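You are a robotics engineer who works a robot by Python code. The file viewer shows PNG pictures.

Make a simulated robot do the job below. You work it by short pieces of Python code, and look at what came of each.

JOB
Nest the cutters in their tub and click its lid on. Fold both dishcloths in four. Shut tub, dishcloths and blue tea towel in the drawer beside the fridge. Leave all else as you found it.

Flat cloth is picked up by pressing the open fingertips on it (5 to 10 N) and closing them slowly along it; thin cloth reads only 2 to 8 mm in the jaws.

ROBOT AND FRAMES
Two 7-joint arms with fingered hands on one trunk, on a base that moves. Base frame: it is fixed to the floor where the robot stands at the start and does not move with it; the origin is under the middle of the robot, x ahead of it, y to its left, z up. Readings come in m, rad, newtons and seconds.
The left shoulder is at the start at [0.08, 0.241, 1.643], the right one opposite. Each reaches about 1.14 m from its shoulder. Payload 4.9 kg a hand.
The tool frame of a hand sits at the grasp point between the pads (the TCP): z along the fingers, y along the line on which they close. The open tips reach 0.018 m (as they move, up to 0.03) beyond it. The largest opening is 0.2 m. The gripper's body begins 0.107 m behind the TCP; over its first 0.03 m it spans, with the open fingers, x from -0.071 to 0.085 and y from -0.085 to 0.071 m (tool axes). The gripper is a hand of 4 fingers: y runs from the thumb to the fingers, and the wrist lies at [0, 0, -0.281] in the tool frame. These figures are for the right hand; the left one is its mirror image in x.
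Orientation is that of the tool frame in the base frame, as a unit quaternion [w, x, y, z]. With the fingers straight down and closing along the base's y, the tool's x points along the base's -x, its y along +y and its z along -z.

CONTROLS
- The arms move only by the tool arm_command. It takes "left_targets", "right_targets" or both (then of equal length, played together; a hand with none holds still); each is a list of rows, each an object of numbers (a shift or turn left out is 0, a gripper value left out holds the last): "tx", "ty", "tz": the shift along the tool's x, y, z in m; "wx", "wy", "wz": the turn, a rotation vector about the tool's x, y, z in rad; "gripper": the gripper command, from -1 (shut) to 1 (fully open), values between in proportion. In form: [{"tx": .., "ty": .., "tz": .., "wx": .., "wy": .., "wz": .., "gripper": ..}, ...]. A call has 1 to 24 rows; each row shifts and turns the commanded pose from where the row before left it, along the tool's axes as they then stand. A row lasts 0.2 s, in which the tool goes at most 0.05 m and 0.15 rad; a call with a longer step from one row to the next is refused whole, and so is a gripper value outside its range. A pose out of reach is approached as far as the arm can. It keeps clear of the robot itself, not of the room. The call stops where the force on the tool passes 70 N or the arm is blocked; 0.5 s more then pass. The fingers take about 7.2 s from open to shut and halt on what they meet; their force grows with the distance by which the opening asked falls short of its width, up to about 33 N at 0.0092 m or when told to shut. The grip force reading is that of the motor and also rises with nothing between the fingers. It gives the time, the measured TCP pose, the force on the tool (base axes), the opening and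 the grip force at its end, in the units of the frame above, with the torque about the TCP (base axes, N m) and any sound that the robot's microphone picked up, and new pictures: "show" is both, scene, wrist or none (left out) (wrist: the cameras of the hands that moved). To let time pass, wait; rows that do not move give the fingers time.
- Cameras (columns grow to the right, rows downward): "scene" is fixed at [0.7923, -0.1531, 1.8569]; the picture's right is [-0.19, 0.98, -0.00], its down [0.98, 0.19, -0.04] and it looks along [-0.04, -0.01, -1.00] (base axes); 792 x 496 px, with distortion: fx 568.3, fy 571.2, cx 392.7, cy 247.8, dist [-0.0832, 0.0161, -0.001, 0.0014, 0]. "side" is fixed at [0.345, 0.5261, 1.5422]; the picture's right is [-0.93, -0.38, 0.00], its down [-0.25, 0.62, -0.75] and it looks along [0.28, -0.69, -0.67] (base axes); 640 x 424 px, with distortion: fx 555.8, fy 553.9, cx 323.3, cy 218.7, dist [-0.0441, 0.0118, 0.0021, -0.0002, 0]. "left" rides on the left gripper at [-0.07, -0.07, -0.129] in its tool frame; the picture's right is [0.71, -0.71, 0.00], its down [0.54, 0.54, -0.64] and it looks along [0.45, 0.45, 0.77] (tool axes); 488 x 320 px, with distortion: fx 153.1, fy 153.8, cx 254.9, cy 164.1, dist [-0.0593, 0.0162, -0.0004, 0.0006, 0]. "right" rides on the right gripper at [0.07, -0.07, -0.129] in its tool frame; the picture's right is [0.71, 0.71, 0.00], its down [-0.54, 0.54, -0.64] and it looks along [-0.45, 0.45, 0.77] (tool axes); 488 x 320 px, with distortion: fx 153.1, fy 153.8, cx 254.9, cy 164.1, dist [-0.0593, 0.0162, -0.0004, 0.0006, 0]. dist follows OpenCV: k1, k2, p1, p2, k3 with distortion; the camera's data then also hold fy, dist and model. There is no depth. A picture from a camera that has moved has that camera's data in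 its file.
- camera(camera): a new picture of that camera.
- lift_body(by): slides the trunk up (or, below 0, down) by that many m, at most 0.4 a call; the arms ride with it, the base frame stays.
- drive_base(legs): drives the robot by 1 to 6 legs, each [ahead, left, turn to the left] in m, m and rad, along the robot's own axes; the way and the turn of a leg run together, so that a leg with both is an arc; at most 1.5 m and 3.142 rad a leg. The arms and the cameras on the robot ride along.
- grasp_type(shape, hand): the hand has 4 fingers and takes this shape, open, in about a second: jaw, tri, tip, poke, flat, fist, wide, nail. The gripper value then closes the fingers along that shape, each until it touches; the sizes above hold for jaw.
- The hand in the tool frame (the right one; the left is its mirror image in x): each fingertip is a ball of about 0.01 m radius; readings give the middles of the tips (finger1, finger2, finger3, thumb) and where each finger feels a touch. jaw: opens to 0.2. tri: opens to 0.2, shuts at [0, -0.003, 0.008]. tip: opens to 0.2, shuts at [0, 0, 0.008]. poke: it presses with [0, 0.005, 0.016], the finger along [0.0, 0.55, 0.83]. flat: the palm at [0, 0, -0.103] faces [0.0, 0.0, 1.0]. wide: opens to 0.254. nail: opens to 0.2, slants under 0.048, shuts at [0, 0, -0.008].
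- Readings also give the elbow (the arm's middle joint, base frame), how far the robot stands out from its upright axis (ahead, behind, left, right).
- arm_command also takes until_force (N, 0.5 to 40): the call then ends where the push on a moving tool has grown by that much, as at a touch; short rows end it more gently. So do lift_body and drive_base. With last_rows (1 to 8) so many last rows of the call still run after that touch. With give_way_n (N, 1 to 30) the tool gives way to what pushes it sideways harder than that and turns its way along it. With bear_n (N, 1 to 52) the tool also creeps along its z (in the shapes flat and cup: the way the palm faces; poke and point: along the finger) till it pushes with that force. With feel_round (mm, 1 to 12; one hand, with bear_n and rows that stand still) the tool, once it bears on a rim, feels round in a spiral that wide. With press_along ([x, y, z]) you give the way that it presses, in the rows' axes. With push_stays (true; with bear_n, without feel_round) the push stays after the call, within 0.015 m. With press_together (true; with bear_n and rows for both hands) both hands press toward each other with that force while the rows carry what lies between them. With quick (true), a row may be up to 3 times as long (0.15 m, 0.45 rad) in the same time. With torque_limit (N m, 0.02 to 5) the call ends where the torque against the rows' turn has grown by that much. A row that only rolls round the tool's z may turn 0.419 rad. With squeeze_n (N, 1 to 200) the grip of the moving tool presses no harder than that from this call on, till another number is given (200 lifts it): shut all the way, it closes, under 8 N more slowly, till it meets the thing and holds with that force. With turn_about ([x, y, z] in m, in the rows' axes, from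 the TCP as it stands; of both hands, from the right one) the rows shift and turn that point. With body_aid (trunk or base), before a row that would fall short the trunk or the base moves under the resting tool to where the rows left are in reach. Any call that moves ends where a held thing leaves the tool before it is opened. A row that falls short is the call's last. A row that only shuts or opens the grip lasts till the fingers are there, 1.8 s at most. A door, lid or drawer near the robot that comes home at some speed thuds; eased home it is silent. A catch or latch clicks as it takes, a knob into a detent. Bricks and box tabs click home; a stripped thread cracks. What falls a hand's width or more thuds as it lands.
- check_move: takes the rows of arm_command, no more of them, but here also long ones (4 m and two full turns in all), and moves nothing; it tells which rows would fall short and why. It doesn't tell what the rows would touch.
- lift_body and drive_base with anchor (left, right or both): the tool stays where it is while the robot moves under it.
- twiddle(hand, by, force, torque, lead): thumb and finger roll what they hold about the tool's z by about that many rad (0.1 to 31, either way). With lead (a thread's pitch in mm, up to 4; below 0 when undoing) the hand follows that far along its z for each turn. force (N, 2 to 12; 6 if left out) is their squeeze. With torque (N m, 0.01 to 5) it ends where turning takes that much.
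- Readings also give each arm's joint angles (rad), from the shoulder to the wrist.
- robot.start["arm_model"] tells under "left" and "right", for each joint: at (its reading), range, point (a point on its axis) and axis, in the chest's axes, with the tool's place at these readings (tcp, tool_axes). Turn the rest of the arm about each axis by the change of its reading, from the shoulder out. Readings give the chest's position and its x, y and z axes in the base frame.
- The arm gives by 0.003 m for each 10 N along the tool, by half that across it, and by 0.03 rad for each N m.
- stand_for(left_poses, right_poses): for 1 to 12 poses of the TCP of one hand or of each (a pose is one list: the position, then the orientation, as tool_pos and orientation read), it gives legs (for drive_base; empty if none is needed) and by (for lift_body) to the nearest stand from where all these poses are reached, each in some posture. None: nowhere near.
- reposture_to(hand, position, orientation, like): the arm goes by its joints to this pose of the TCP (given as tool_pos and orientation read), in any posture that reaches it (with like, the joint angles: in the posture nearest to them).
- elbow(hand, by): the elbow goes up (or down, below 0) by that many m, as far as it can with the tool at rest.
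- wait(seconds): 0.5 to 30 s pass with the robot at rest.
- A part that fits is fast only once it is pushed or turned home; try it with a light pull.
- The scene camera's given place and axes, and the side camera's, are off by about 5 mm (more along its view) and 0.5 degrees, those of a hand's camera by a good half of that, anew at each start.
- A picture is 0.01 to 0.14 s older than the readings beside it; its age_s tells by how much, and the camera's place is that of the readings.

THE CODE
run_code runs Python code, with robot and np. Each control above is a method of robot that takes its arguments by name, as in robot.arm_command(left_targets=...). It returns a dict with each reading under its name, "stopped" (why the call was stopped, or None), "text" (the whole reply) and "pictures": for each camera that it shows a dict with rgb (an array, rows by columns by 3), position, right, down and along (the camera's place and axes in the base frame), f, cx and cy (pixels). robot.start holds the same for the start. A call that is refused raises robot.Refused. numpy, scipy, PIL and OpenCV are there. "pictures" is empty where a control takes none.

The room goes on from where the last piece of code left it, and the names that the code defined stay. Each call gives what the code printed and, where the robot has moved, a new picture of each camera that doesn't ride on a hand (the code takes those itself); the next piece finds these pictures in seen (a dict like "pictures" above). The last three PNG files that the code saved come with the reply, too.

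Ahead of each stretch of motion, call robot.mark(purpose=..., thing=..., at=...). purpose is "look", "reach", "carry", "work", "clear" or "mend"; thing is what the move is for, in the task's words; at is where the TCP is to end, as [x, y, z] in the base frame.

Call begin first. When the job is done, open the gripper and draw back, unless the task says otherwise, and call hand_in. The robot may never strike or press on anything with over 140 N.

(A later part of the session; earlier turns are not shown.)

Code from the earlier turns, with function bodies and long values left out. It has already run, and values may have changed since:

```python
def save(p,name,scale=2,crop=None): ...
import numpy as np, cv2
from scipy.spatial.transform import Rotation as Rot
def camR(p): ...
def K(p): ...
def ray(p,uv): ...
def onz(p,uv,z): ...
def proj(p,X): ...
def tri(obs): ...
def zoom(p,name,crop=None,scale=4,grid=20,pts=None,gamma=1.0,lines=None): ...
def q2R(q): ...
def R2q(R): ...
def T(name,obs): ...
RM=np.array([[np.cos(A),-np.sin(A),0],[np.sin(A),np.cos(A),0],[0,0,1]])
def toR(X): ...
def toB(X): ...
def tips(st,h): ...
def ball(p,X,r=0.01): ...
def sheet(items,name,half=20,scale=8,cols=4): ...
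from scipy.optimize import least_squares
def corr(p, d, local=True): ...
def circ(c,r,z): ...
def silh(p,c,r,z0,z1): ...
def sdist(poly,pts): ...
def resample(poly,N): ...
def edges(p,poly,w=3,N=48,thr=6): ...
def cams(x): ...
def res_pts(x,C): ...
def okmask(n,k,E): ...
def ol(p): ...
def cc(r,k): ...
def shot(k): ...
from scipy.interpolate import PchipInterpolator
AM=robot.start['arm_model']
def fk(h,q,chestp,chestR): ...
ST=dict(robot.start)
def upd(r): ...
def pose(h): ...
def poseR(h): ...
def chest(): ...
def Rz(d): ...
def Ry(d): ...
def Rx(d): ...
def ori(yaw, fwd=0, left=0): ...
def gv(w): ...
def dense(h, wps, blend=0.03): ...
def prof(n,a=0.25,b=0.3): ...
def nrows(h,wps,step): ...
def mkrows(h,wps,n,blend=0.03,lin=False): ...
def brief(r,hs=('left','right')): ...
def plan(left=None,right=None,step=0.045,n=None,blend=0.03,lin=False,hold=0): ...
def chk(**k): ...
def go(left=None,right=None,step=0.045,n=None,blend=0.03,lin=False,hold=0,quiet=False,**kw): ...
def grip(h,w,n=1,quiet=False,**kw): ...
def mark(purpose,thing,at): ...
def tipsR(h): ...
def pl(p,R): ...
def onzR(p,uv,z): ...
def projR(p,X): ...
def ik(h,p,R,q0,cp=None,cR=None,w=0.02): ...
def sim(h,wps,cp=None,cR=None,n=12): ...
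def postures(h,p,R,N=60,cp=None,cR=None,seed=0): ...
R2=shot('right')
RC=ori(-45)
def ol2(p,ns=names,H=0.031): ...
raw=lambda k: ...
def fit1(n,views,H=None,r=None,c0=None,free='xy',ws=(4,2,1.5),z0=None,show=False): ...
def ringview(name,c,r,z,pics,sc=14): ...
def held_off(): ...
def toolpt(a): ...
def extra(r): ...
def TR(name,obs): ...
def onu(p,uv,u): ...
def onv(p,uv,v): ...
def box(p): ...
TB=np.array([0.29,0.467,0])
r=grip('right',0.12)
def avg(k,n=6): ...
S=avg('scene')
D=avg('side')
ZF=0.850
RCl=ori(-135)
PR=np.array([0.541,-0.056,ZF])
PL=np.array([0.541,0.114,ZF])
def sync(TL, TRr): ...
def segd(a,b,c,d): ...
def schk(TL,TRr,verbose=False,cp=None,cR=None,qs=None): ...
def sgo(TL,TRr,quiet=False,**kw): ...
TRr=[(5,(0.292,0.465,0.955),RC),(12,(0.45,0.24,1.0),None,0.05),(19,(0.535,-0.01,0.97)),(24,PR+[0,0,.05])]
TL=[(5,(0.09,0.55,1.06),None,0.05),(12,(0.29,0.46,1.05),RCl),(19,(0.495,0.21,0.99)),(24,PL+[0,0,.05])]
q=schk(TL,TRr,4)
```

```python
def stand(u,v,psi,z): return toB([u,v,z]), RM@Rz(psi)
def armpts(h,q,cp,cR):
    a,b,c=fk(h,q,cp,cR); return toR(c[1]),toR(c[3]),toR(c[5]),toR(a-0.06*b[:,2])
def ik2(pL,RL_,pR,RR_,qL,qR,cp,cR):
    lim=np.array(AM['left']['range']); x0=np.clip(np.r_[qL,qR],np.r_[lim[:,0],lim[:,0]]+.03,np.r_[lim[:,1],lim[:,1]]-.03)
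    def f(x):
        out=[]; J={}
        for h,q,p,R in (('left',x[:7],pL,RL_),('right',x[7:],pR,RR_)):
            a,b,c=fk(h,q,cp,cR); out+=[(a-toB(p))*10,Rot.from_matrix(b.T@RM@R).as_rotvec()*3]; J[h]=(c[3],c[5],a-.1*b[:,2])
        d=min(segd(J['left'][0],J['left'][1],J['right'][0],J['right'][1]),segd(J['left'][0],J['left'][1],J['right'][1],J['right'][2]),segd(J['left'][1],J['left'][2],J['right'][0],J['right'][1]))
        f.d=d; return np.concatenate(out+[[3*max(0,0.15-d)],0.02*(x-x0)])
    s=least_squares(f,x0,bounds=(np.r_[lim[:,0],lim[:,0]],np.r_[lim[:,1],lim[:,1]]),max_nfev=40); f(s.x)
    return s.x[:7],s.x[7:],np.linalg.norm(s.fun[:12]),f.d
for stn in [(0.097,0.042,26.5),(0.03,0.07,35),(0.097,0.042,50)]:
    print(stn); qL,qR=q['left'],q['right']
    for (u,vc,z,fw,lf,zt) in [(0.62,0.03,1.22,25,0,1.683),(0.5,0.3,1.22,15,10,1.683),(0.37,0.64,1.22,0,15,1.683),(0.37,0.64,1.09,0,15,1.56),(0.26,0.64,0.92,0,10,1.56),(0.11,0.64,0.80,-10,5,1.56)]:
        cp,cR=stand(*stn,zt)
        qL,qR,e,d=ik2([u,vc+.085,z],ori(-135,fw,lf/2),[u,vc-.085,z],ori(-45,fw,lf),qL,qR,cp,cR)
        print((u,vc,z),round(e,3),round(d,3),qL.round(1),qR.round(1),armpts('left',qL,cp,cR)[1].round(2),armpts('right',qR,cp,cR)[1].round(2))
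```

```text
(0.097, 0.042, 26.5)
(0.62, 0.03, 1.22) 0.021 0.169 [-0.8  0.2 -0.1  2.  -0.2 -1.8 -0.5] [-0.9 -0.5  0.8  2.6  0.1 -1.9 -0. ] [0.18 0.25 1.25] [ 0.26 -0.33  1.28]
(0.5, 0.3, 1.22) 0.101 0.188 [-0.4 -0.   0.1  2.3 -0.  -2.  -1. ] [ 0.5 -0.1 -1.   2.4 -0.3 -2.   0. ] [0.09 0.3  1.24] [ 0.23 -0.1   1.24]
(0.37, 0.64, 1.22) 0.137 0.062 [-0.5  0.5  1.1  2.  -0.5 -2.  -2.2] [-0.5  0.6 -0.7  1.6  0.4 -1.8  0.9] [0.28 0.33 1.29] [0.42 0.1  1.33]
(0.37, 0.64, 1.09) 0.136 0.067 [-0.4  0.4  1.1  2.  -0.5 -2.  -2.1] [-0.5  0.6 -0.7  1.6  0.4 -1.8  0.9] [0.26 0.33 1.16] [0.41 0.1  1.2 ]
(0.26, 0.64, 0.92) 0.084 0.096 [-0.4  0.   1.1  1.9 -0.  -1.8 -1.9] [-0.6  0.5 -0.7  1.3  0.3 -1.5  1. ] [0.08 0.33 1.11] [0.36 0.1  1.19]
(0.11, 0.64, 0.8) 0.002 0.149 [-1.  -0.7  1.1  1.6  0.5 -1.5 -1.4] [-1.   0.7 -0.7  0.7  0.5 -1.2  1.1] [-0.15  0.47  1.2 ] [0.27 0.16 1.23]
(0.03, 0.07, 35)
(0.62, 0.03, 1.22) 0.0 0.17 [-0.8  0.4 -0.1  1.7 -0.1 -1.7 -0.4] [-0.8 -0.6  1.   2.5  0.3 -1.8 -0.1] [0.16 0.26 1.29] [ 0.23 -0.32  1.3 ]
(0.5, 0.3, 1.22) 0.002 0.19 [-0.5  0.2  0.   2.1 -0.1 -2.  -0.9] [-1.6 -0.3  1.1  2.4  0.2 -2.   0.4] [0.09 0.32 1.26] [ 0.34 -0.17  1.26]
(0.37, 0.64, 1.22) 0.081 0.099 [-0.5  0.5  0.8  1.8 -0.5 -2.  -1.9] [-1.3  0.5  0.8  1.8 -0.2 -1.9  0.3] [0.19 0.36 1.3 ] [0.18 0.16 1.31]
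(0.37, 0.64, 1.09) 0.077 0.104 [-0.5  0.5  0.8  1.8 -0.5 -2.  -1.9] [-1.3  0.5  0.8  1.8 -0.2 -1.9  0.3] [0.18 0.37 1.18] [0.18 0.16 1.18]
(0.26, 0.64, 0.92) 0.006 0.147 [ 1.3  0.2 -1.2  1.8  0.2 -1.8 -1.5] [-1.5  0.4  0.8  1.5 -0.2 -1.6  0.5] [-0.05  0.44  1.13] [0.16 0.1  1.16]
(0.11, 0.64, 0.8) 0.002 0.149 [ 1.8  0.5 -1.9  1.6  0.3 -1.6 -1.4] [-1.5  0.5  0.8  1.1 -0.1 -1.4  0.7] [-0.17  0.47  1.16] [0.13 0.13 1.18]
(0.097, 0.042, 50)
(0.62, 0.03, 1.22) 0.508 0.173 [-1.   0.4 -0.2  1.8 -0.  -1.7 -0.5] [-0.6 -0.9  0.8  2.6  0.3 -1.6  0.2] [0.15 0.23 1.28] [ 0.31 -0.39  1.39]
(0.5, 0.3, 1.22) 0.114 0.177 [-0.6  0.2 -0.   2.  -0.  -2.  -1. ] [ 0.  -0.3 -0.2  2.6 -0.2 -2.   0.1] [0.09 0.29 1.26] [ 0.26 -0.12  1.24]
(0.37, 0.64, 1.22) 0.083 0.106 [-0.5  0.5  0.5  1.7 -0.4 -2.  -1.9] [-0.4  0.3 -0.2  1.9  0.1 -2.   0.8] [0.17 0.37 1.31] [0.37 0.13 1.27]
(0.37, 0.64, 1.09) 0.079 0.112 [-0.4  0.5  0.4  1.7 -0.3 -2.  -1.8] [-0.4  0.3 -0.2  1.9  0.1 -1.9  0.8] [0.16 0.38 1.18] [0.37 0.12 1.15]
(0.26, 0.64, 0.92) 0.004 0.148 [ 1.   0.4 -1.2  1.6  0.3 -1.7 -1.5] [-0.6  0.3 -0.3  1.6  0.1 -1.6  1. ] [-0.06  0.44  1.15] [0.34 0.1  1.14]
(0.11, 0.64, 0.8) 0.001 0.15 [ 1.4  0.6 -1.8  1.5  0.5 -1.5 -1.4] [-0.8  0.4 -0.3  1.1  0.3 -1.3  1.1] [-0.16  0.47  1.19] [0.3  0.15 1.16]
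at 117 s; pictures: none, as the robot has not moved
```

```python
for stn in [(0.097,0.042,26.5),(0.02,0.06,26.5),(0.02,0.06,40)]:
    print(stn); qL,qR=np.array([0.3,0.7,-1.3,1.8,0.6,-1.5,-0.9]),np.array([-0.2,-0.3,0.,2.3,0.,-1.8,0.])
    for (u,vc,z,fw,lf,zt) in [(0.62,0.03,1.22,25,0,1.75),(0.56,0.17,1.22,20,5,1.75),(0.5,0.3,1.22,15,10,1.75),(0.43,0.47,1.22,5,15,1.75),(0.37,0.64,1.22,0,15,1.75),(0.37,0.64,1.09,0,15,1.6),(0.26,0.64,0.92,0,15,1.6),(0.11,0.64,0.80,-10,15,1.6)]:
        cp,cR=stand(*stn,zt)
        qL,qR,e,d=ik2([u,vc+.085,z],ori(-135,fw,lf/3),[u,vc-.085,z],ori(-45,fw,lf),qL,qR,cp,cR)
        print((u,vc,z),round(e,3),round(d,3),qL.round(1),qR.round(1),armpts('left',qL,cp,cR)[1].round(2),armpts('right',qR,cp,cR)[1].round(2))
```

```text
(0.097, 0.042, 26.5)
(0.62, 0.03, 1.22) 0.0 0.17 [ 0.2  0.3 -1.3  1.9  0.1 -1.7 -0.1] [-0.2 -0.4  0.2  2.5 -0.1 -1.6 -0.3] [0.2  0.37 1.33] [ 0.16 -0.24  1.33]
(0.56, 0.17, 1.22) 0.0 0.186 [ 0.5 -0.  -1.   2.1 -0.1 -1.8 -0.7] [-0.3 -0.3 -0.   2.4 -0.2 -1.8 -0.1] [0.09 0.28 1.3 ] [ 0.2  -0.21  1.31]
(0.5, 0.3, 1.22) 0.0 0.192 [ 0.6 -0.1 -0.8  2.2 -0.1 -1.9 -1.1] [-0.4 -0.2 -0.2  2.3 -0.2 -1.8  0.2] [0.07 0.26 1.3 ] [ 0.25 -0.16  1.3 ]
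(0.43, 0.47, 1.22) 0.07 0.171 [ 0.7  0.  -0.6  2.1 -0.  -2.  -1.4] [-0.6  0.1 -0.3  2.   0.  -1.8  0.5] [0.09 0.32 1.3 ] [ 0.31 -0.05  1.31]
(0.37, 0.64, 1.22) 0.001 0.166 [ 1.3  0.4 -1.   1.9  0.3 -2.  -1.4] [-0.8  0.5 -0.3  1.5  0.1 -1.7  0.7] [0.06 0.48 1.34] [0.34 0.09 1.37]
(0.37, 0.64, 1.09) 0.0 0.18 [ 1.4  0.5 -1.2  1.9  0.4 -2.  -1.3] [-0.8  0.5 -0.2  1.6  0.1 -1.8  0.7] [0.03 0.52 1.21] [0.34 0.09 1.22]
(0.26, 0.64, 0.92) 0.077 0.115 [ 1.9  0.1 -1.3  1.8  0.  -1.7 -1.8] [-0.9  0.4 -0.3  1.3  0.1 -1.4  0.9] [0.06 0.35 1.15] [0.3  0.07 1.2 ]
(0.11, 0.64, 0.8) 0.087 0.083 [ 1.  -0.1 -0.1  1.6 -0.2 -1.4 -2.1] [-1.1  0.5 -0.5  0.8  0.4 -0.9  1. ] [0.06 0.3  1.15] [0.26 0.11 1.23]
(0.02, 0.06, 26.5)
(0.62, 0.03, 1.22) 0.0 0.17 [ 0.   0.5 -1.2  1.7  0.2 -1.6 -0. ] [-0.1 -0.3  0.3  2.3 -0.  -1.7 -0.5] [0.21 0.39 1.37] [ 0.14 -0.17  1.31]
(0.56, 0.17, 1.22) 0.0 0.186 [ 0.4  0.4 -1.3  1.9  0.2 -1.7 -0.3] [-0.2 -0.2  0.1  2.3 -0.1 -1.8 -0.2] [0.12 0.43 1.34] [ 0.16 -0.15  1.3 ]
(0.5, 0.3, 1.22) 0.0 0.2 [ 0.9  0.3 -1.4  2.   0.2 -1.8 -0.6] [-0.3 -0.1 -0.1  2.2 -0.1 -1.8  0. ] [0.05 0.43 1.32] [ 0.19 -0.12  1.3 ]
(0.43, 0.47, 1.22) 0.0 0.21 [ 1.1  0.4 -1.3  2.   0.3 -2.  -0.9] [-0.5  0.1 -0.1  2.   0.1 -1.8  0.4] [0.02 0.5  1.34] [ 0.25 -0.03  1.31]
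(0.37, 0.64, 1.22) 0.0 0.196 [ 1.2  0.6 -1.2  1.8  0.5 -1.9 -1.1] [-0.7  0.5 -0.2  1.5  0.1 -1.7  0.6] [-0.    0.57  1.38] [0.28 0.1  1.37]
(0.37, 0.64, 1.09) 0.0 0.197 [ 1.2  0.6 -1.2  1.8  0.5 -2.  -1.1] [-0.7  0.5 -0.2  1.6  0.1 -1.8  0.6] [-0.    0.57  1.24] [0.28 0.1  1.22]
(0.26, 0.64, 0.92) 0.001 0.173 [ 1.7  0.3 -1.6  1.7  0.3 -1.7 -1.4] [-0.8  0.4 -0.2  1.3  0.1 -1.4  0.7] [-0.08  0.46  1.18] [0.24 0.07 1.2 ]
(0.11, 0.64, 0.8) 0.0 0.2 [ 1.9  0.7 -2.1  1.5  0.5 -1.4 -1.1] [-1.   0.4 -0.2  0.9  0.3 -1.1  0.9] [-0.18  0.53  1.24] [0.2  0.09 1.21]
(0.02, 0.06, 40)
(0.62, 0.03, 1.22) 0.0 0.17 [-0.2  0.7 -1.2  1.6  0.3 -1.5 -0. ] [-0.  -0.4  0.5  2.4  0.1 -1.6 -0.5] [0.19 0.39 1.41] [ 0.14 -0.19  1.33]
(0.56, 0.17, 1.22) 0.0 0.186 [ 0.1  0.5 -1.2  1.8  0.3 -1.6 -0.2] [-0.1 -0.4  0.2  2.4 -0.  -1.7 -0.2] [0.12 0.45 1.38] [ 0.16 -0.17  1.32]
(0.5, 0.3, 1.22) 0.0 0.2 [ 0.5  0.5 -1.3  1.9  0.4 -1.7 -0.5] [-0.3 -0.2  0.1  2.4 -0.1 -1.8  0.1] [0.05 0.48 1.36] [ 0.2  -0.13  1.31]
(0.43, 0.47, 1.22) 0.0 0.213 [ 0.7  0.6 -1.3  1.8  0.5 -1.8 -0.7] [-0.4  0.  -0.1  2.1  0.  -1.9  0.4] [0.01 0.54 1.39] [ 0.25 -0.03  1.3 ]
(0.37, 0.64, 1.22) 0.0 0.205 [ 0.8  0.7 -1.2  1.6  0.6 -1.8 -1. ] [-0.5  0.3 -0.1  1.7  0.1 -1.8  0.6] [-0.03  0.6   1.42] [0.29 0.1  1.34]
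(0.37, 0.64, 1.09) 0.0 0.205 [ 0.8  0.7 -1.2  1.6  0.6 -1.8 -1. ] [-0.5  0.4 -0.1  1.7  0.1 -1.8  0.6] [-0.02  0.61  1.28] [0.29 0.11 1.2 ]
(0.26, 0.64, 0.92) 0.0 0.197 [ 1.2  0.6 -1.5  1.6  0.5 -1.6 -1.2] [-0.7  0.2 -0.2  1.5  0.  -1.4  0.8] [-0.12  0.53  1.22] [0.25 0.07 1.18]
(0.11, 0.64, 0.8) 0.0 0.192 [ 1.5  0.6 -1.8  1.4  0.4 -1.4 -1.2] [-0.9  0.3 -0.2  1.1  0.2 -1.1  0.9] [-0.18  0.5   1.21] [0.23 0.09 1.18]
at 117 s; pictures: none, as the robot has not moved
```

```python
TRr=[(5,(0.292,0.465,0.955),RC),(12,(0.44,0.25,1.0),None,0.05),(19,(0.525,0.02,0.98)),(24,PR+[0,0,.07])]
TL=[(4,(0.11,0.545,1.06),None,0.05),(11,(0.29,0.46,1.05),RCl),(19,(0.485,0.225,1.0)),(24,PL+[0,0,.07])]
schk(TL,TRr)
mark('reach','blue tea towel',PR+[0,0,.02])
r=sgo(TL,TRr,show='wrist'); print(r['left_joint angles'],r['right_joint angles'])
zoom(cc(r,'left'),'a.png',(100,20,410,260),4,grid=20); zoom(cc(r,'right'),'b.png',(100,20,410,260),4,grid=20)
```

```text
left 24 max step 0.043 0.037
right 24 max step 0.049 0.002
min hand gap 0.17
['every row is in reach']
t=123.0 stopped: None {}
  left pos [0.5421 0.114  0.9211] F [ 1.1 -1.1  0.8] w 0.0498 gf 0.1 elb [0.155 0.264 1.245] {}
  right pos [ 0.538  -0.0571  0.9219] F [-0.9 -1.   1.2] w 0.0513 gf 0.1 elb [ 0.25  -0.347  1.286] {}
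[-0.733, 0.138, -0.103, 1.435, 0.016, -1.569, -0.412] [-0.888, -0.567, 0.574, 1.953, 0.298, -1.463, 0.038]
at 123 s; pictures: scene, side, a.png, b.png
```

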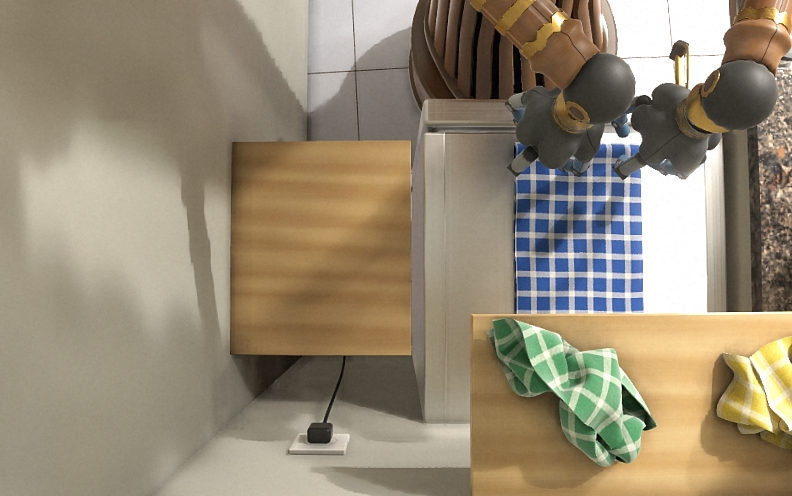

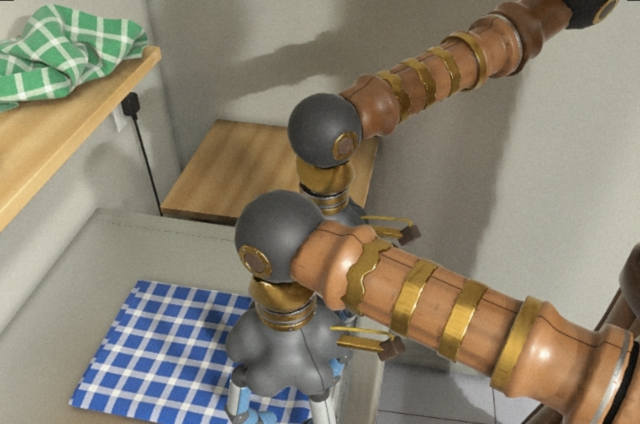

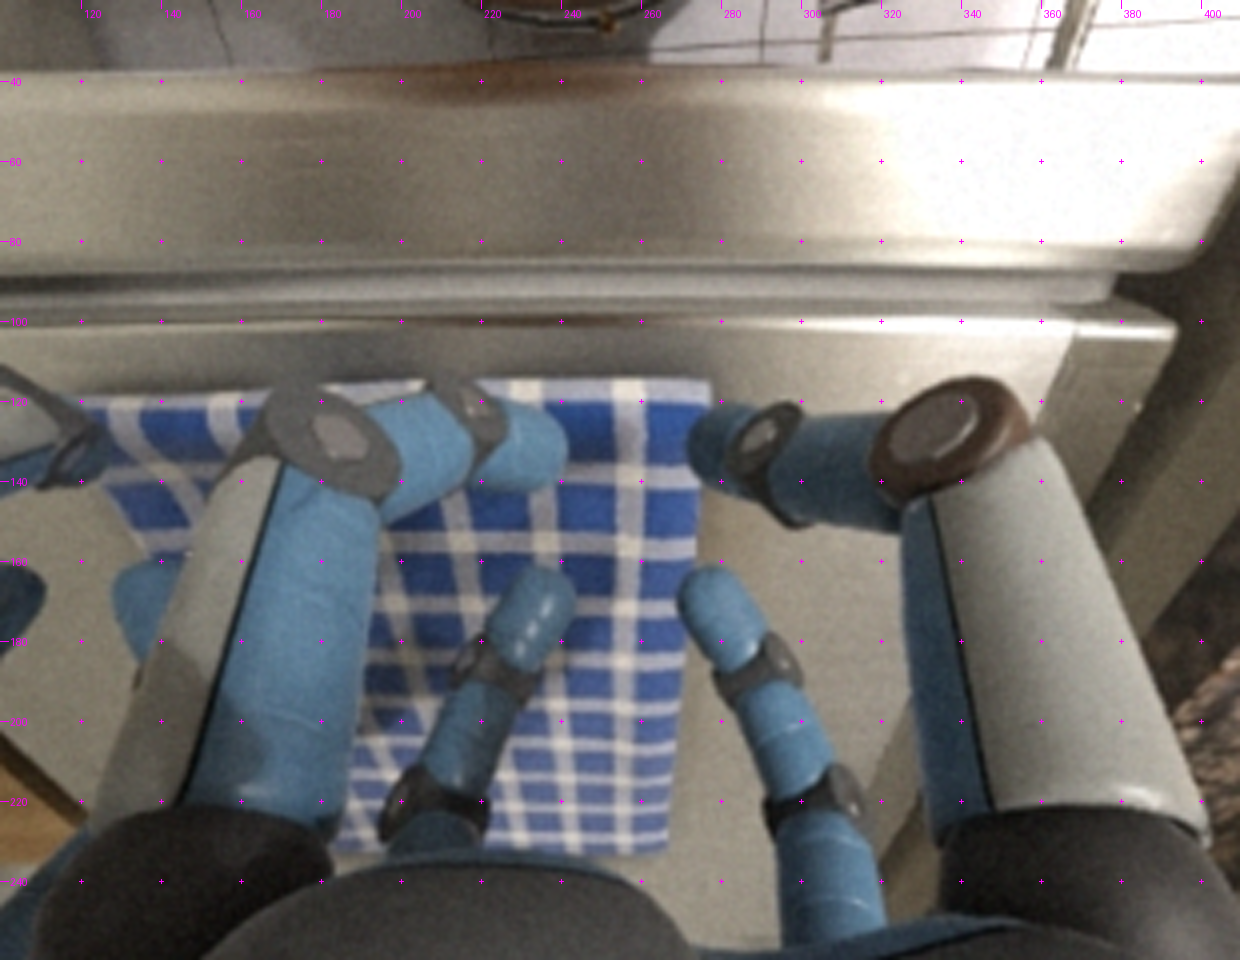

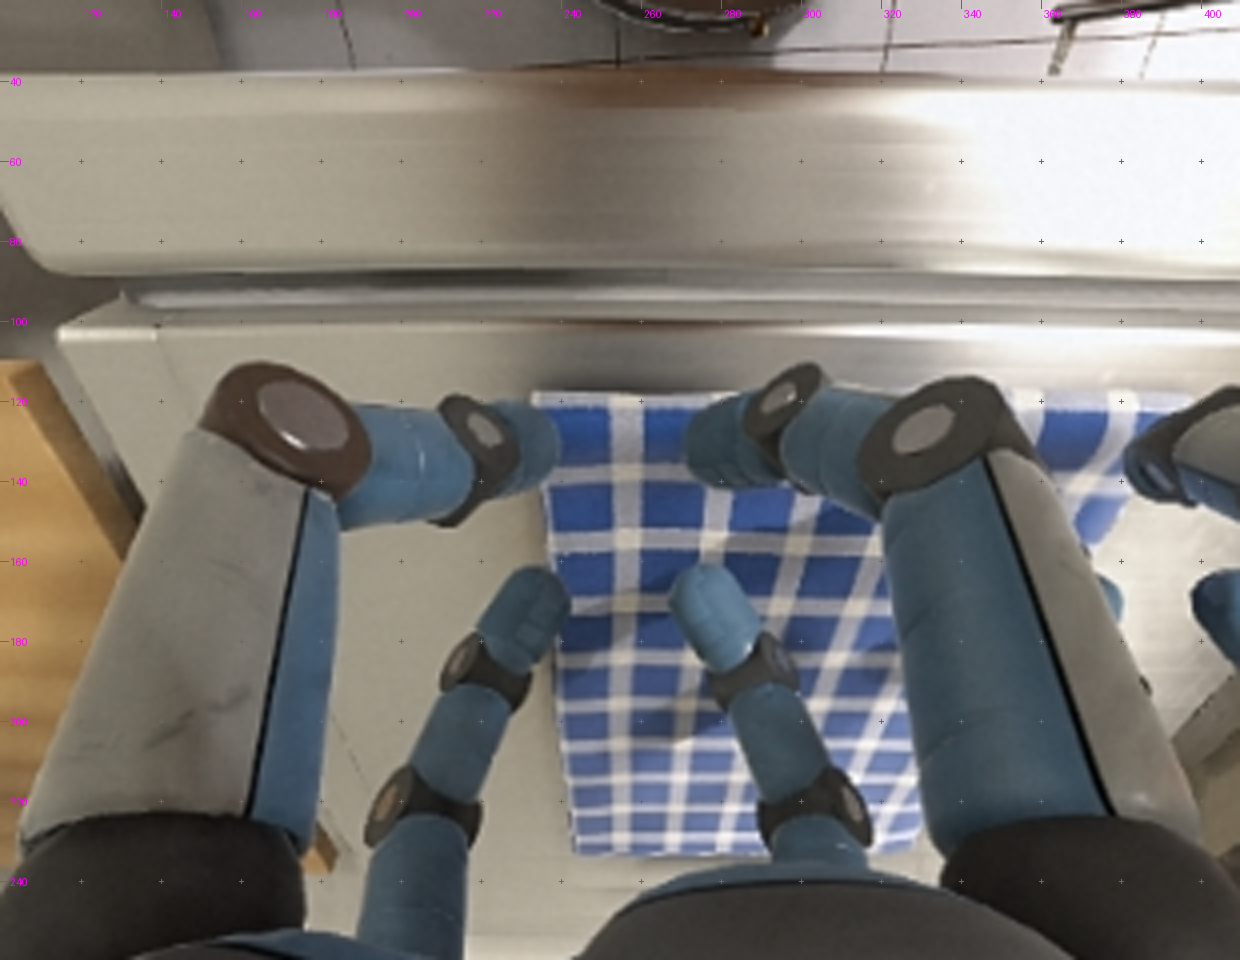

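```python
PR=np.array([0.540,-0.058,ZF]); PL=np.array([0.540,0.116,ZF])
r=go(left=[(PL+[0,0,.025],RCl)],right=[(PR+[0,0,.025],RC)],step=0.02)
rows=[{'gripper':gv(.05)}]*3+[{'gripper':-1}]*10
r=upd(robot.arm_command(left_targets=rows,right_targets=rows,bear_n=5,squeeze_n=18,show='wrist')); brief(r); extra(r)
print(r['left_fingertips'],r['right_fingertips'])
zoom(cc(r,'left'),'a.png',(140,60,370,240),5,grid=20); zoom(cc(r,'right'),'b.png',(140,60,370,240),5,grid=20)
```

```text
t=124.1 stopped: None {}
  left pos [0.5397 0.1156 0.8743] F [ 1.  -0.3 -0.1] w 0.0498 gf 0.0 elb [0.16  0.262 1.246] {}
  right pos [ 0.54   -0.0588  0.8743] F [-0.3 -0.7  0.8] w 0.0513 gf 0.1 elb [ 0.255 -0.336  1.281] {}
t=129.8 stopped: None {}
  left pos [0.5405 0.116  0.8707] F [-0.5 -0.   4.5] w 0.0129 gf 17.6 elb [0.162 0.262 1.246] {}
  right pos [ 0.5401 -0.0584  0.8722] F [-0.9 -1.   4.3] w 0.0097 gf 17.5 elb [ 0.255 -0.334  1.28 ] {}
['time_s: 129.8', "left joints allow a turn about the tool's z of: [2.618, -3.491]", "right joints allow a turn about the tool's z of: [3.491, -3.84]"]
[[-0.012, 0.0001, 0.0047], [-0.0005, 0.0216, 0.005], [0.0019, 0.0034, 0.0057], [0.0002, -0.0108, 0.0057]] [[0.012, -0.0001, 0.0042], [0.0012, 0.0162, 0.0047], [-0.0147, 0.0051, 0.007], [-0.0003, -0.0071, 0.007]]
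at 130 s; pictures: scene, side, a.png, b.png
```

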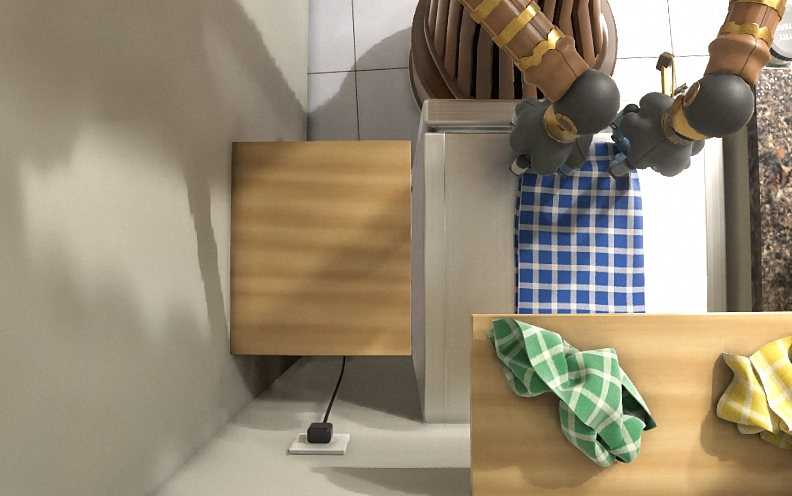

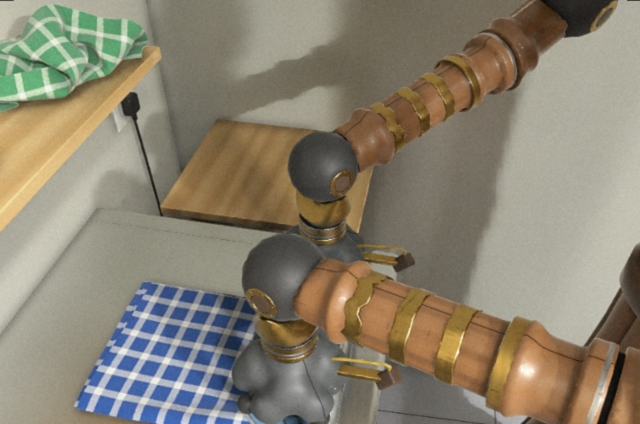

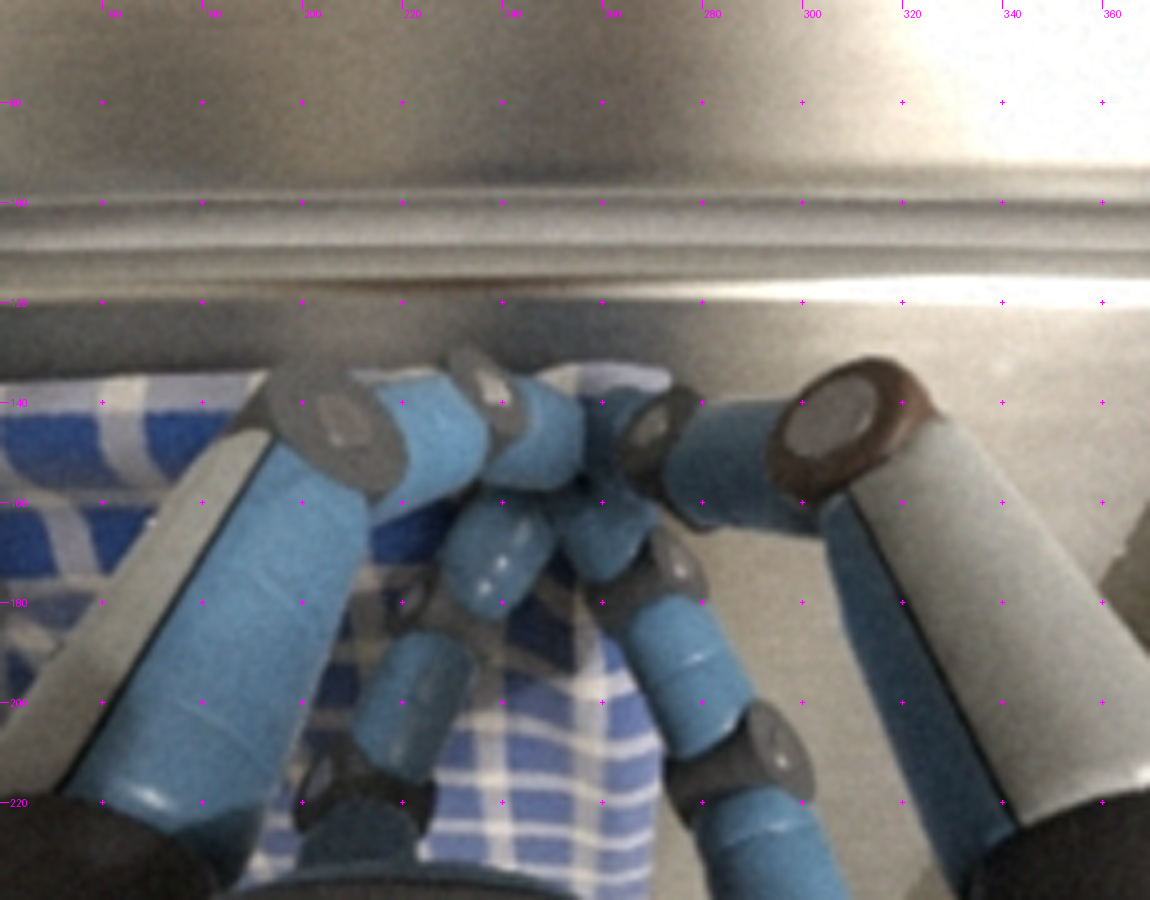

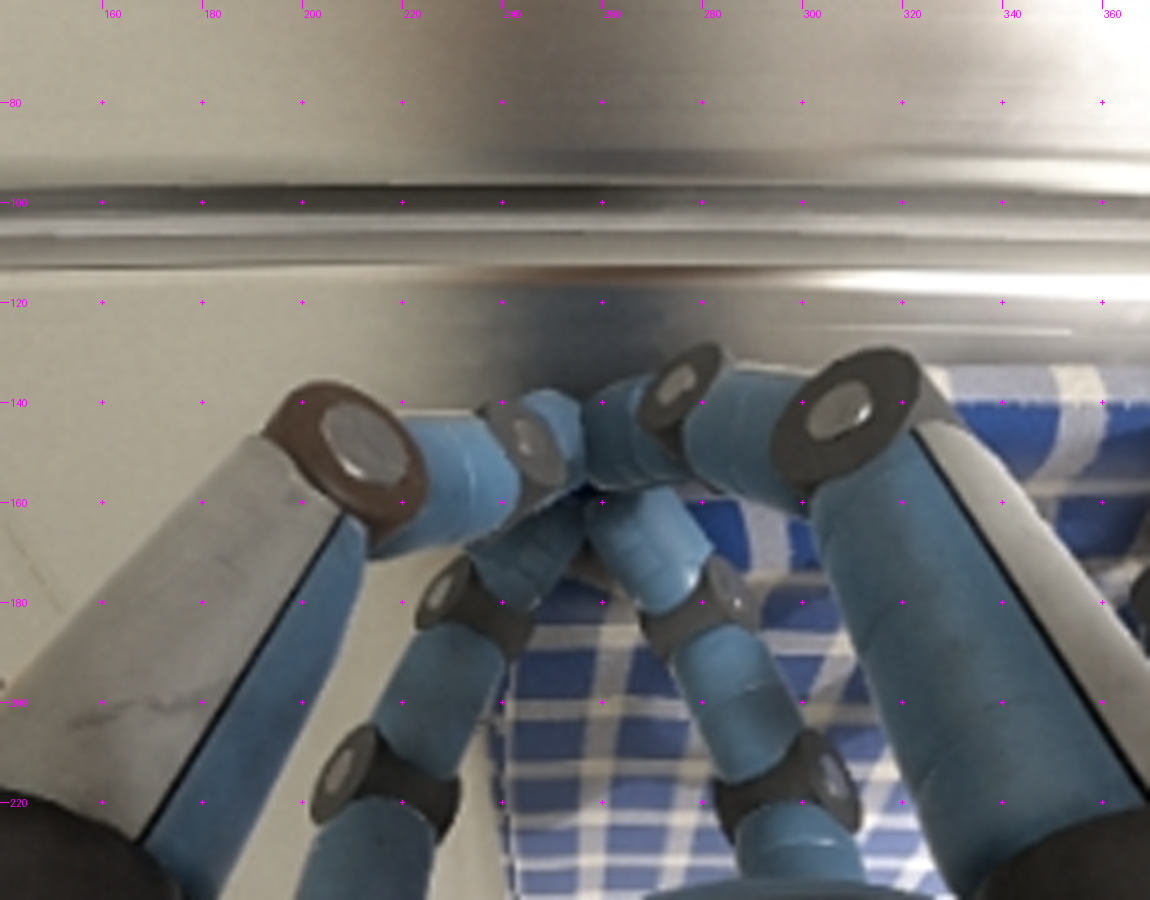

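```python
mark('carry','blue tea towel',(0.56,-0.056,0.95))
r=go(left=[(PL+[0.008,-.003,.075],RCl)],right=[(PR+[0.008,.003,.075],RC)],step=0.014,show='wrist'); extra(r)
print(r['left_fingertips'],r['right_fingertips'])
zoom(cc(r,'left'),'a.png',(60,60,370,240),4,grid=20); zoom(cc(r,'right'),'b.png',(140,60,450,240),4,grid=20)
```

```text
t=130.8 stopped: stopped in row 3 (left hand): the held thing left the tool; the commanded pose is now the measured one {}
  left pos [0.5433 0.1149 0.897 ] F [-0.5 -1.6  1. ] w 0.0082 gf 0.0 elb [0.159 0.264 1.246] {}
  right pos [ 0.5443 -0.0576  0.898 ] F [-0.4  0.1  0.3] w 0.0091 gf 18.0 elb [ 0.254 -0.337  1.281] {}
['time_s: 130.8', "left joints allow a turn about the tool's z of: [2.618, -3.491]", "right joints allow a turn about the tool's z of: [3.491, -3.84]", 'stopped in row 3 (left hand): the held thing left the tool; the commanded pose is now the measured one']
[[-0.0137, 0.0002, 0.0084], [0.0004, 0.0256, 0.0076], [0.0028, 0.0032, 0.0105], [0.0, -0.0137, 0.0095]] [[0.012, -0.0001, 0.0042], [0.001, 0.0153, 0.0035], [-0.0147, 0.007, 0.0073], [-0.0003, -0.0071, 0.007]]
at 131 s; pictures: scene, side, a.png, b.png
```

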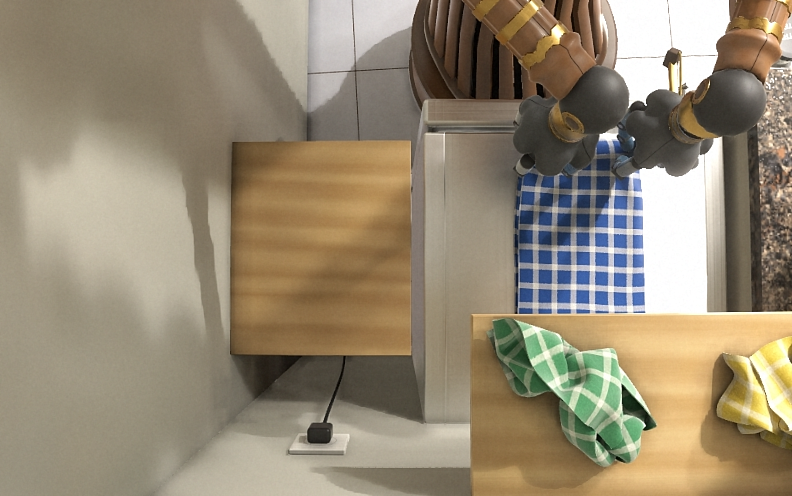

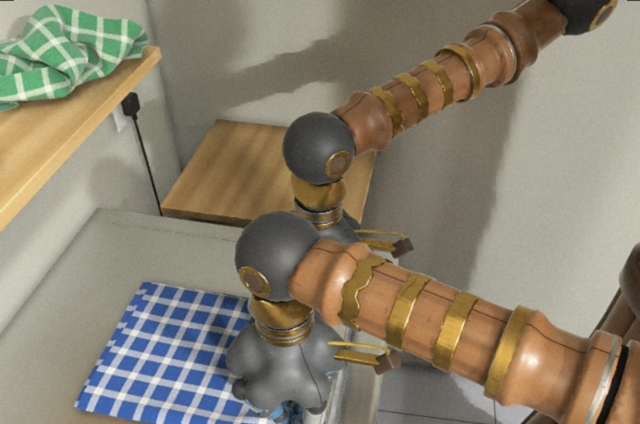

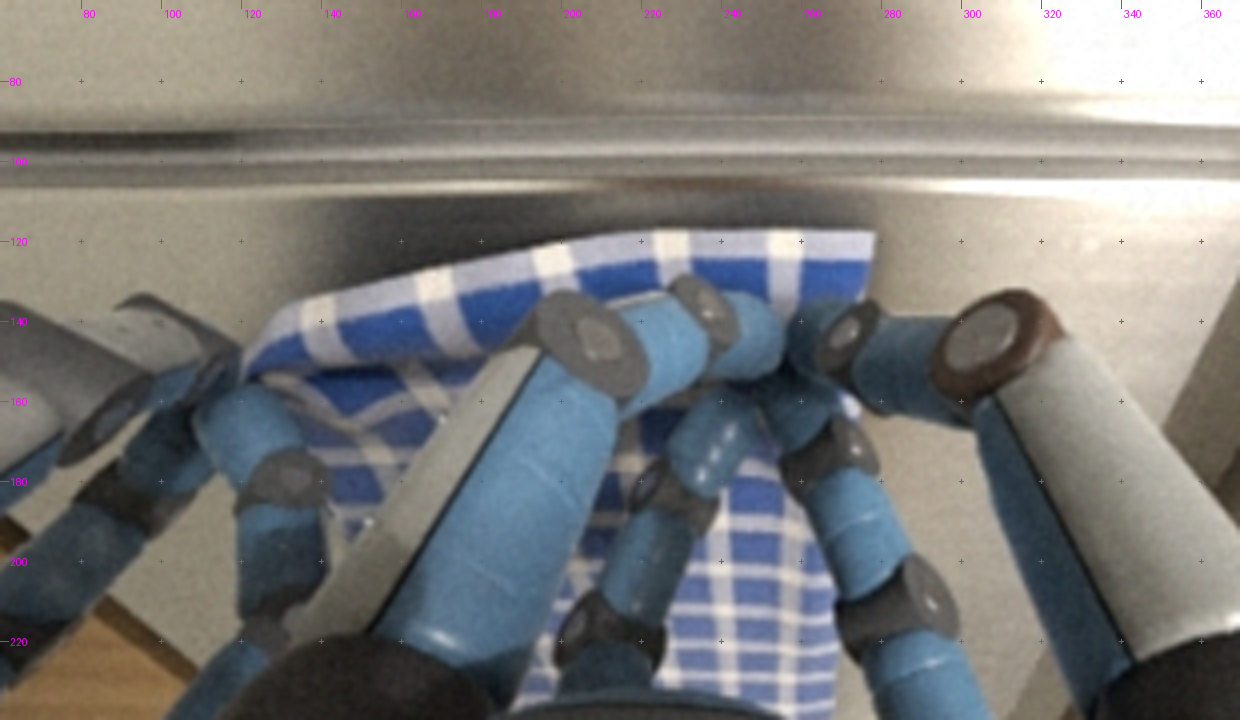

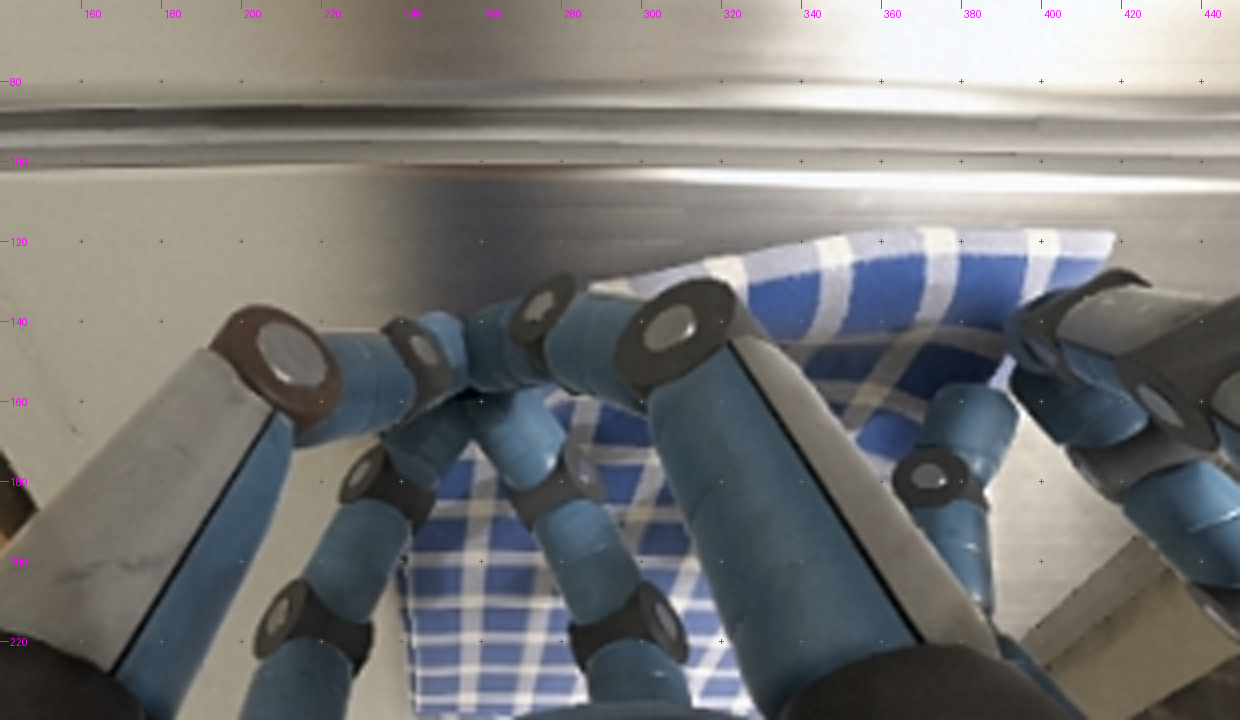

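```python
Lx=avg('left',4); Rx_=avg('right',4)
for uv in [(278,118),(256,118),(228,117.5),(198,121),(168,127),(141,134)]: print(uv,onzR(Lx,uv,0.857))
print(TR('corner',[(Lx,(278,118)),(Rx_,(418.5,118.5))]))
print(TR('x1',[(Lx,(256,121)),(Rx_,(401,121))]),TR('x3',[(Lx,(198,125)),(Rx_,(348,122))]))
for uv in [(274,163),(268,200),(268,235)]: print(uv,onzR(Lx,uv,0.855))
```

```text
(278, 118) [0.5182 0.1398 0.857 ]
(256, 118) [0.5183 0.1146 0.857 ]
(228, 117.5) [0.5176 0.0825 0.857 ]
(198, 121) [0.5216 0.0469 0.857 ]
(168, 127) [0.5288 0.0082 0.857 ]
(141, 134) [ 0.5378 -0.0304  0.857 ]
corner [0.5188 0.1402 0.8545] [array([ 0. , -0.3]), array([-0.1,  0.3])]
[0.5188 0.1402 0.8545]
x1 [0.52   0.1146 0.8601] [array([-0. , -0.4]), array([-0.1,  0.4])]
x3 [0.5218 0.0487 0.8639] [array([-0.1, -1.2]), array([-0.1,  1.2])]
[0.52   0.1146 0.8601] [0.5218 0.0487 0.8639]
(274, 163) [0.5863 0.1408 0.855 ]
(268, 200) [0.6723 0.1371 0.855 ]
(268, 235) [0.8092 0.145  0.855 ]
at 131 s; pictures: none, as the robot has not moved
```

```python
RL2=ori(-135,4)
mark('mend','blue tea towel',(0.532,0.106,0.87))
r=go(left=[((0.546,0.121,0.90),RL2,0.075)],n=11,quiet=True); print(r['left_fingertips'])
r=go(left=[((0.546,0.121,0.875),RL2)],step=0.015,quiet=True)
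p,R=poseR('left'); d=R.T@np.array([-.014,-.016,0])/12
rows=[{'gripper':gv(.075)}]*3+[{'gripper':gv(.075*(1-(i+1)/12)),'tx':float(d[0]),'ty':float(d[1]),'tz':float(d[2])} for i in range(12)]+[{'gripper':-1}]*2
r=upd(robot.arm_command(left_targets=rows,bear_n=8,squeeze_n=25,show='wrist')); brief(r); extra(r)
print(r['left_fingertips'],r['right_fingertips'])
zoom(cc(r,'left'),'a.png',(60,60,370,240),4,grid=20); zoom(shot('right'),'b.png',(140,60,450,240),4,grid=20)
```

```text
[[-0.0471, -0.0007, 0.0077], [0.0002, 0.0478, 0.0076], [0.0476, -0.0002, 0.0077], [0.0003, -0.0468, 0.0077]]
t=137.9 stopped: None {}
  left pos [0.535  0.1051 0.8674] F [2.2 1.4 8.8] w 0.0329 gf 24.4 elb [0.139 0.266 1.241] {}
  right pos [ 0.5445 -0.0577  0.8977] F [-1.  -1.1 -0.4] w 0.0091 gf 18.1 elb [ 0.254 -0.336  1.281] {}
['time_s: 137.9', "left joints allow a turn about the tool's z of: [2.618, -3.316]"]
[[-0.0121, -0.0014, 0.0003], [-0.0003, 0.0151, 0.0018], [0.0113, -0.0007, 0.0006], [-0.0001, -0.0182, 0.003]] [[0.012, -0.0001, 0.0042], [0.001, 0.0153, 0.0035], [-0.0124, 0.0071, 0.0072], [-0.0003, -0.0071, 0.007]]
at 138 s; pictures: scene, side, a.png, b.png
```

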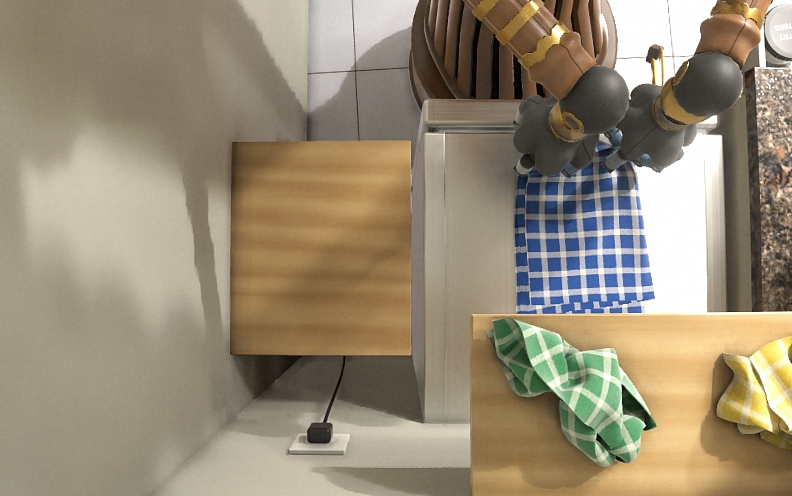

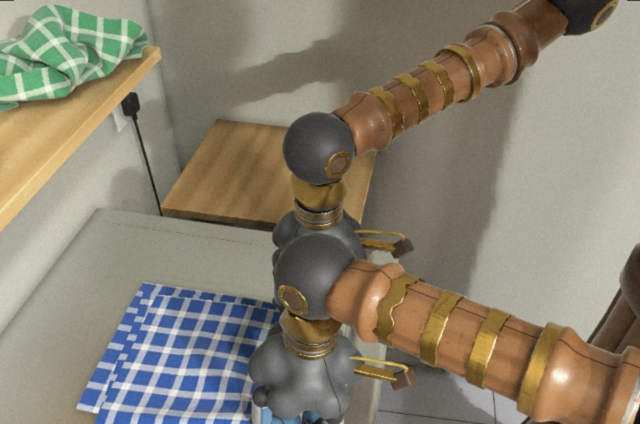

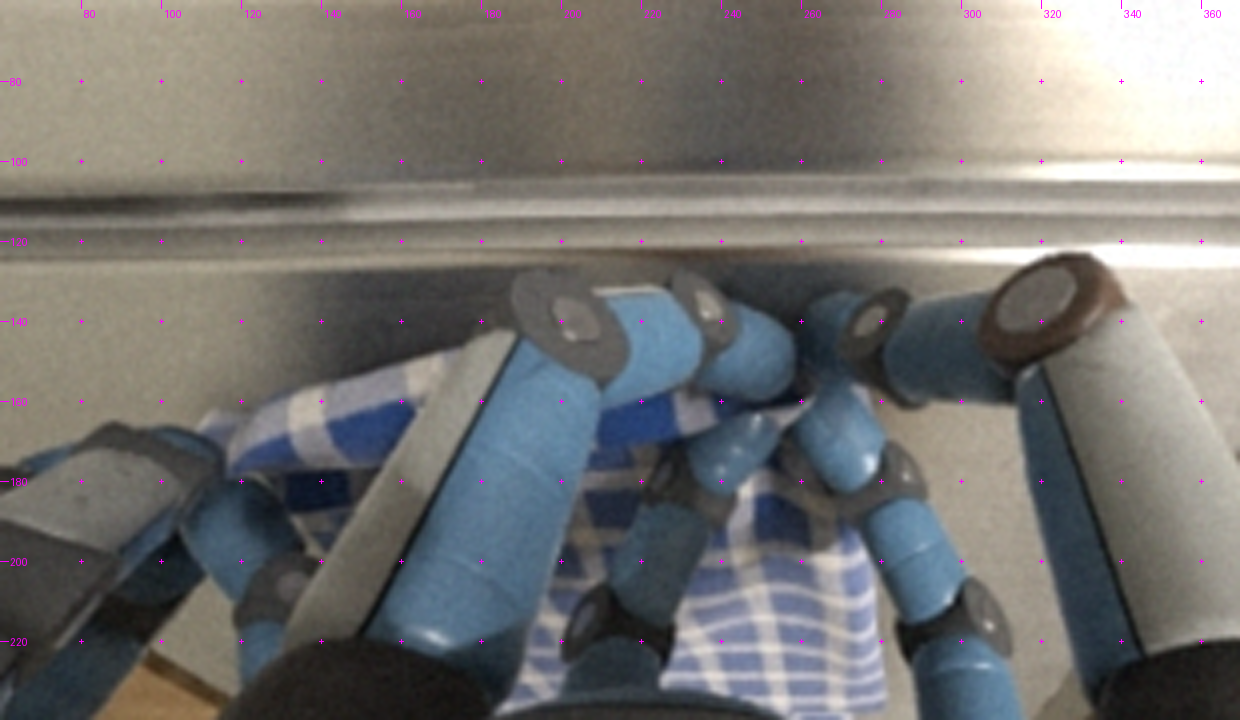

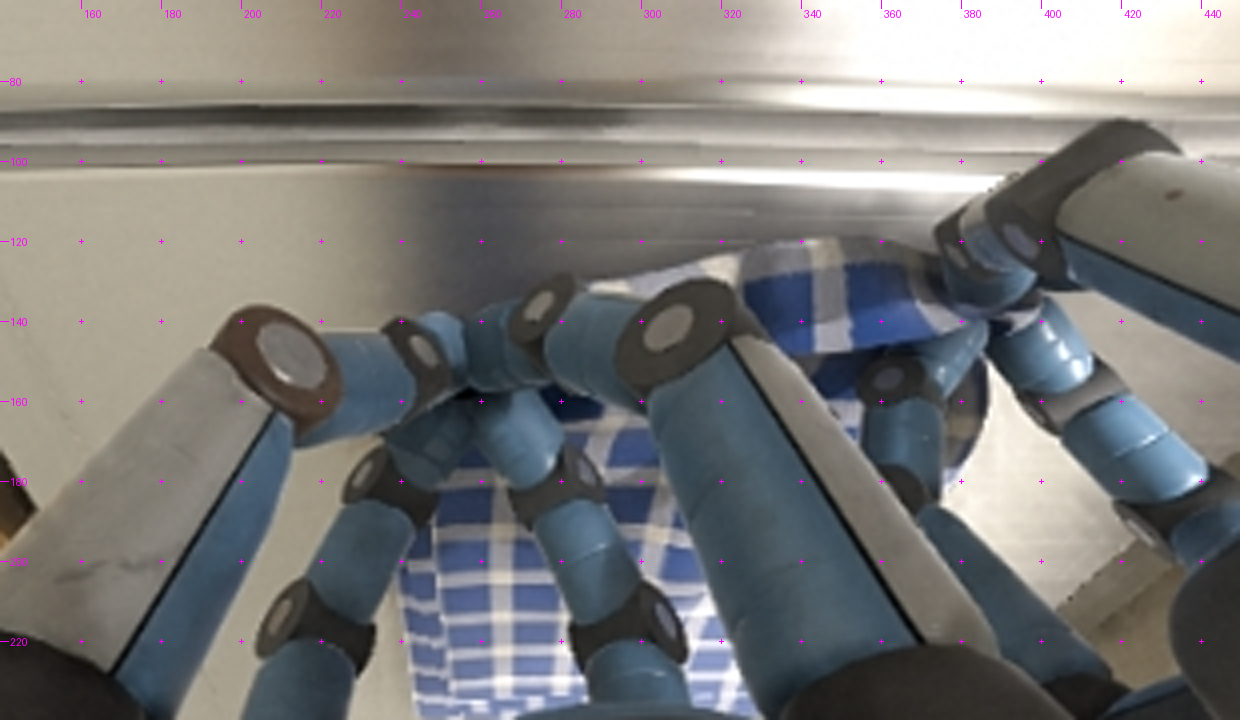

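```python
mark('carry','blue tea towel',(0.64,-0.056,1.12))
TL=[(4,(0.542,0.105,0.905)),(16,(0.63,0.11,1.13),ori(-135,15))]
TRr=[(4,(0.546,-0.057,0.912)),(16,(0.63,-0.054,1.13),ori(-45,15))]
schk(TL,TRr)
r=sgo(TL,TRr,show='wrist'); extra(r); print(r['left_fingertips'],r['right_fingertips'],r['left_joint angles'],r['right_joint angles'])
zoom(cc(r,'left'),'a.png',None,2.5,grid=40); zoom(cc(r,'right'),'b.png',None,2.5,grid=40)
```

```text
left 16 max step 0.028 0.023
right 16 max step 0.028 0.032
min hand gap 0.162
['every row is in reach']
t=141.5 stopped: None {}
  left pos [0.6291 0.1104 1.1256] F [ 0.3 -0.6 -0.4] w 0.0287 gf 24.6 elb [0.194 0.257 1.256] {}
  right pos [ 0.6293 -0.0534  1.1309] F [-0.7 -2.1 -1. ] w 0.0091 gf 18.2 elb [ 0.271 -0.33   1.276] {}
['time_s: 141.5', "left joints allow a turn about the tool's z of: [2.618, -3.491]", "right joints allow a turn about the tool's z of: [3.491, -3.665]"]
[[-0.0118, -0.0006, 0.0018], [-0.0004, 0.0142, 0.0031], [0.0104, -0.0021, 0.0009], [0.0003, -0.0195, 0.005]] [[0.012, -0.0001, 0.0042], [-0.0007, 0.0156, 0.0038], [-0.0122, 0.0079, 0.0058], [-0.0003, -0.0071, 0.007]] [-0.696, 0.23, -0.143, 1.794, -0.059, -1.785, -0.429] [-0.942, -0.503, 0.82, 2.365, 0.201, -1.789, -0.03]
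at 142 s; pictures: scene, side, a.png, b.png
```

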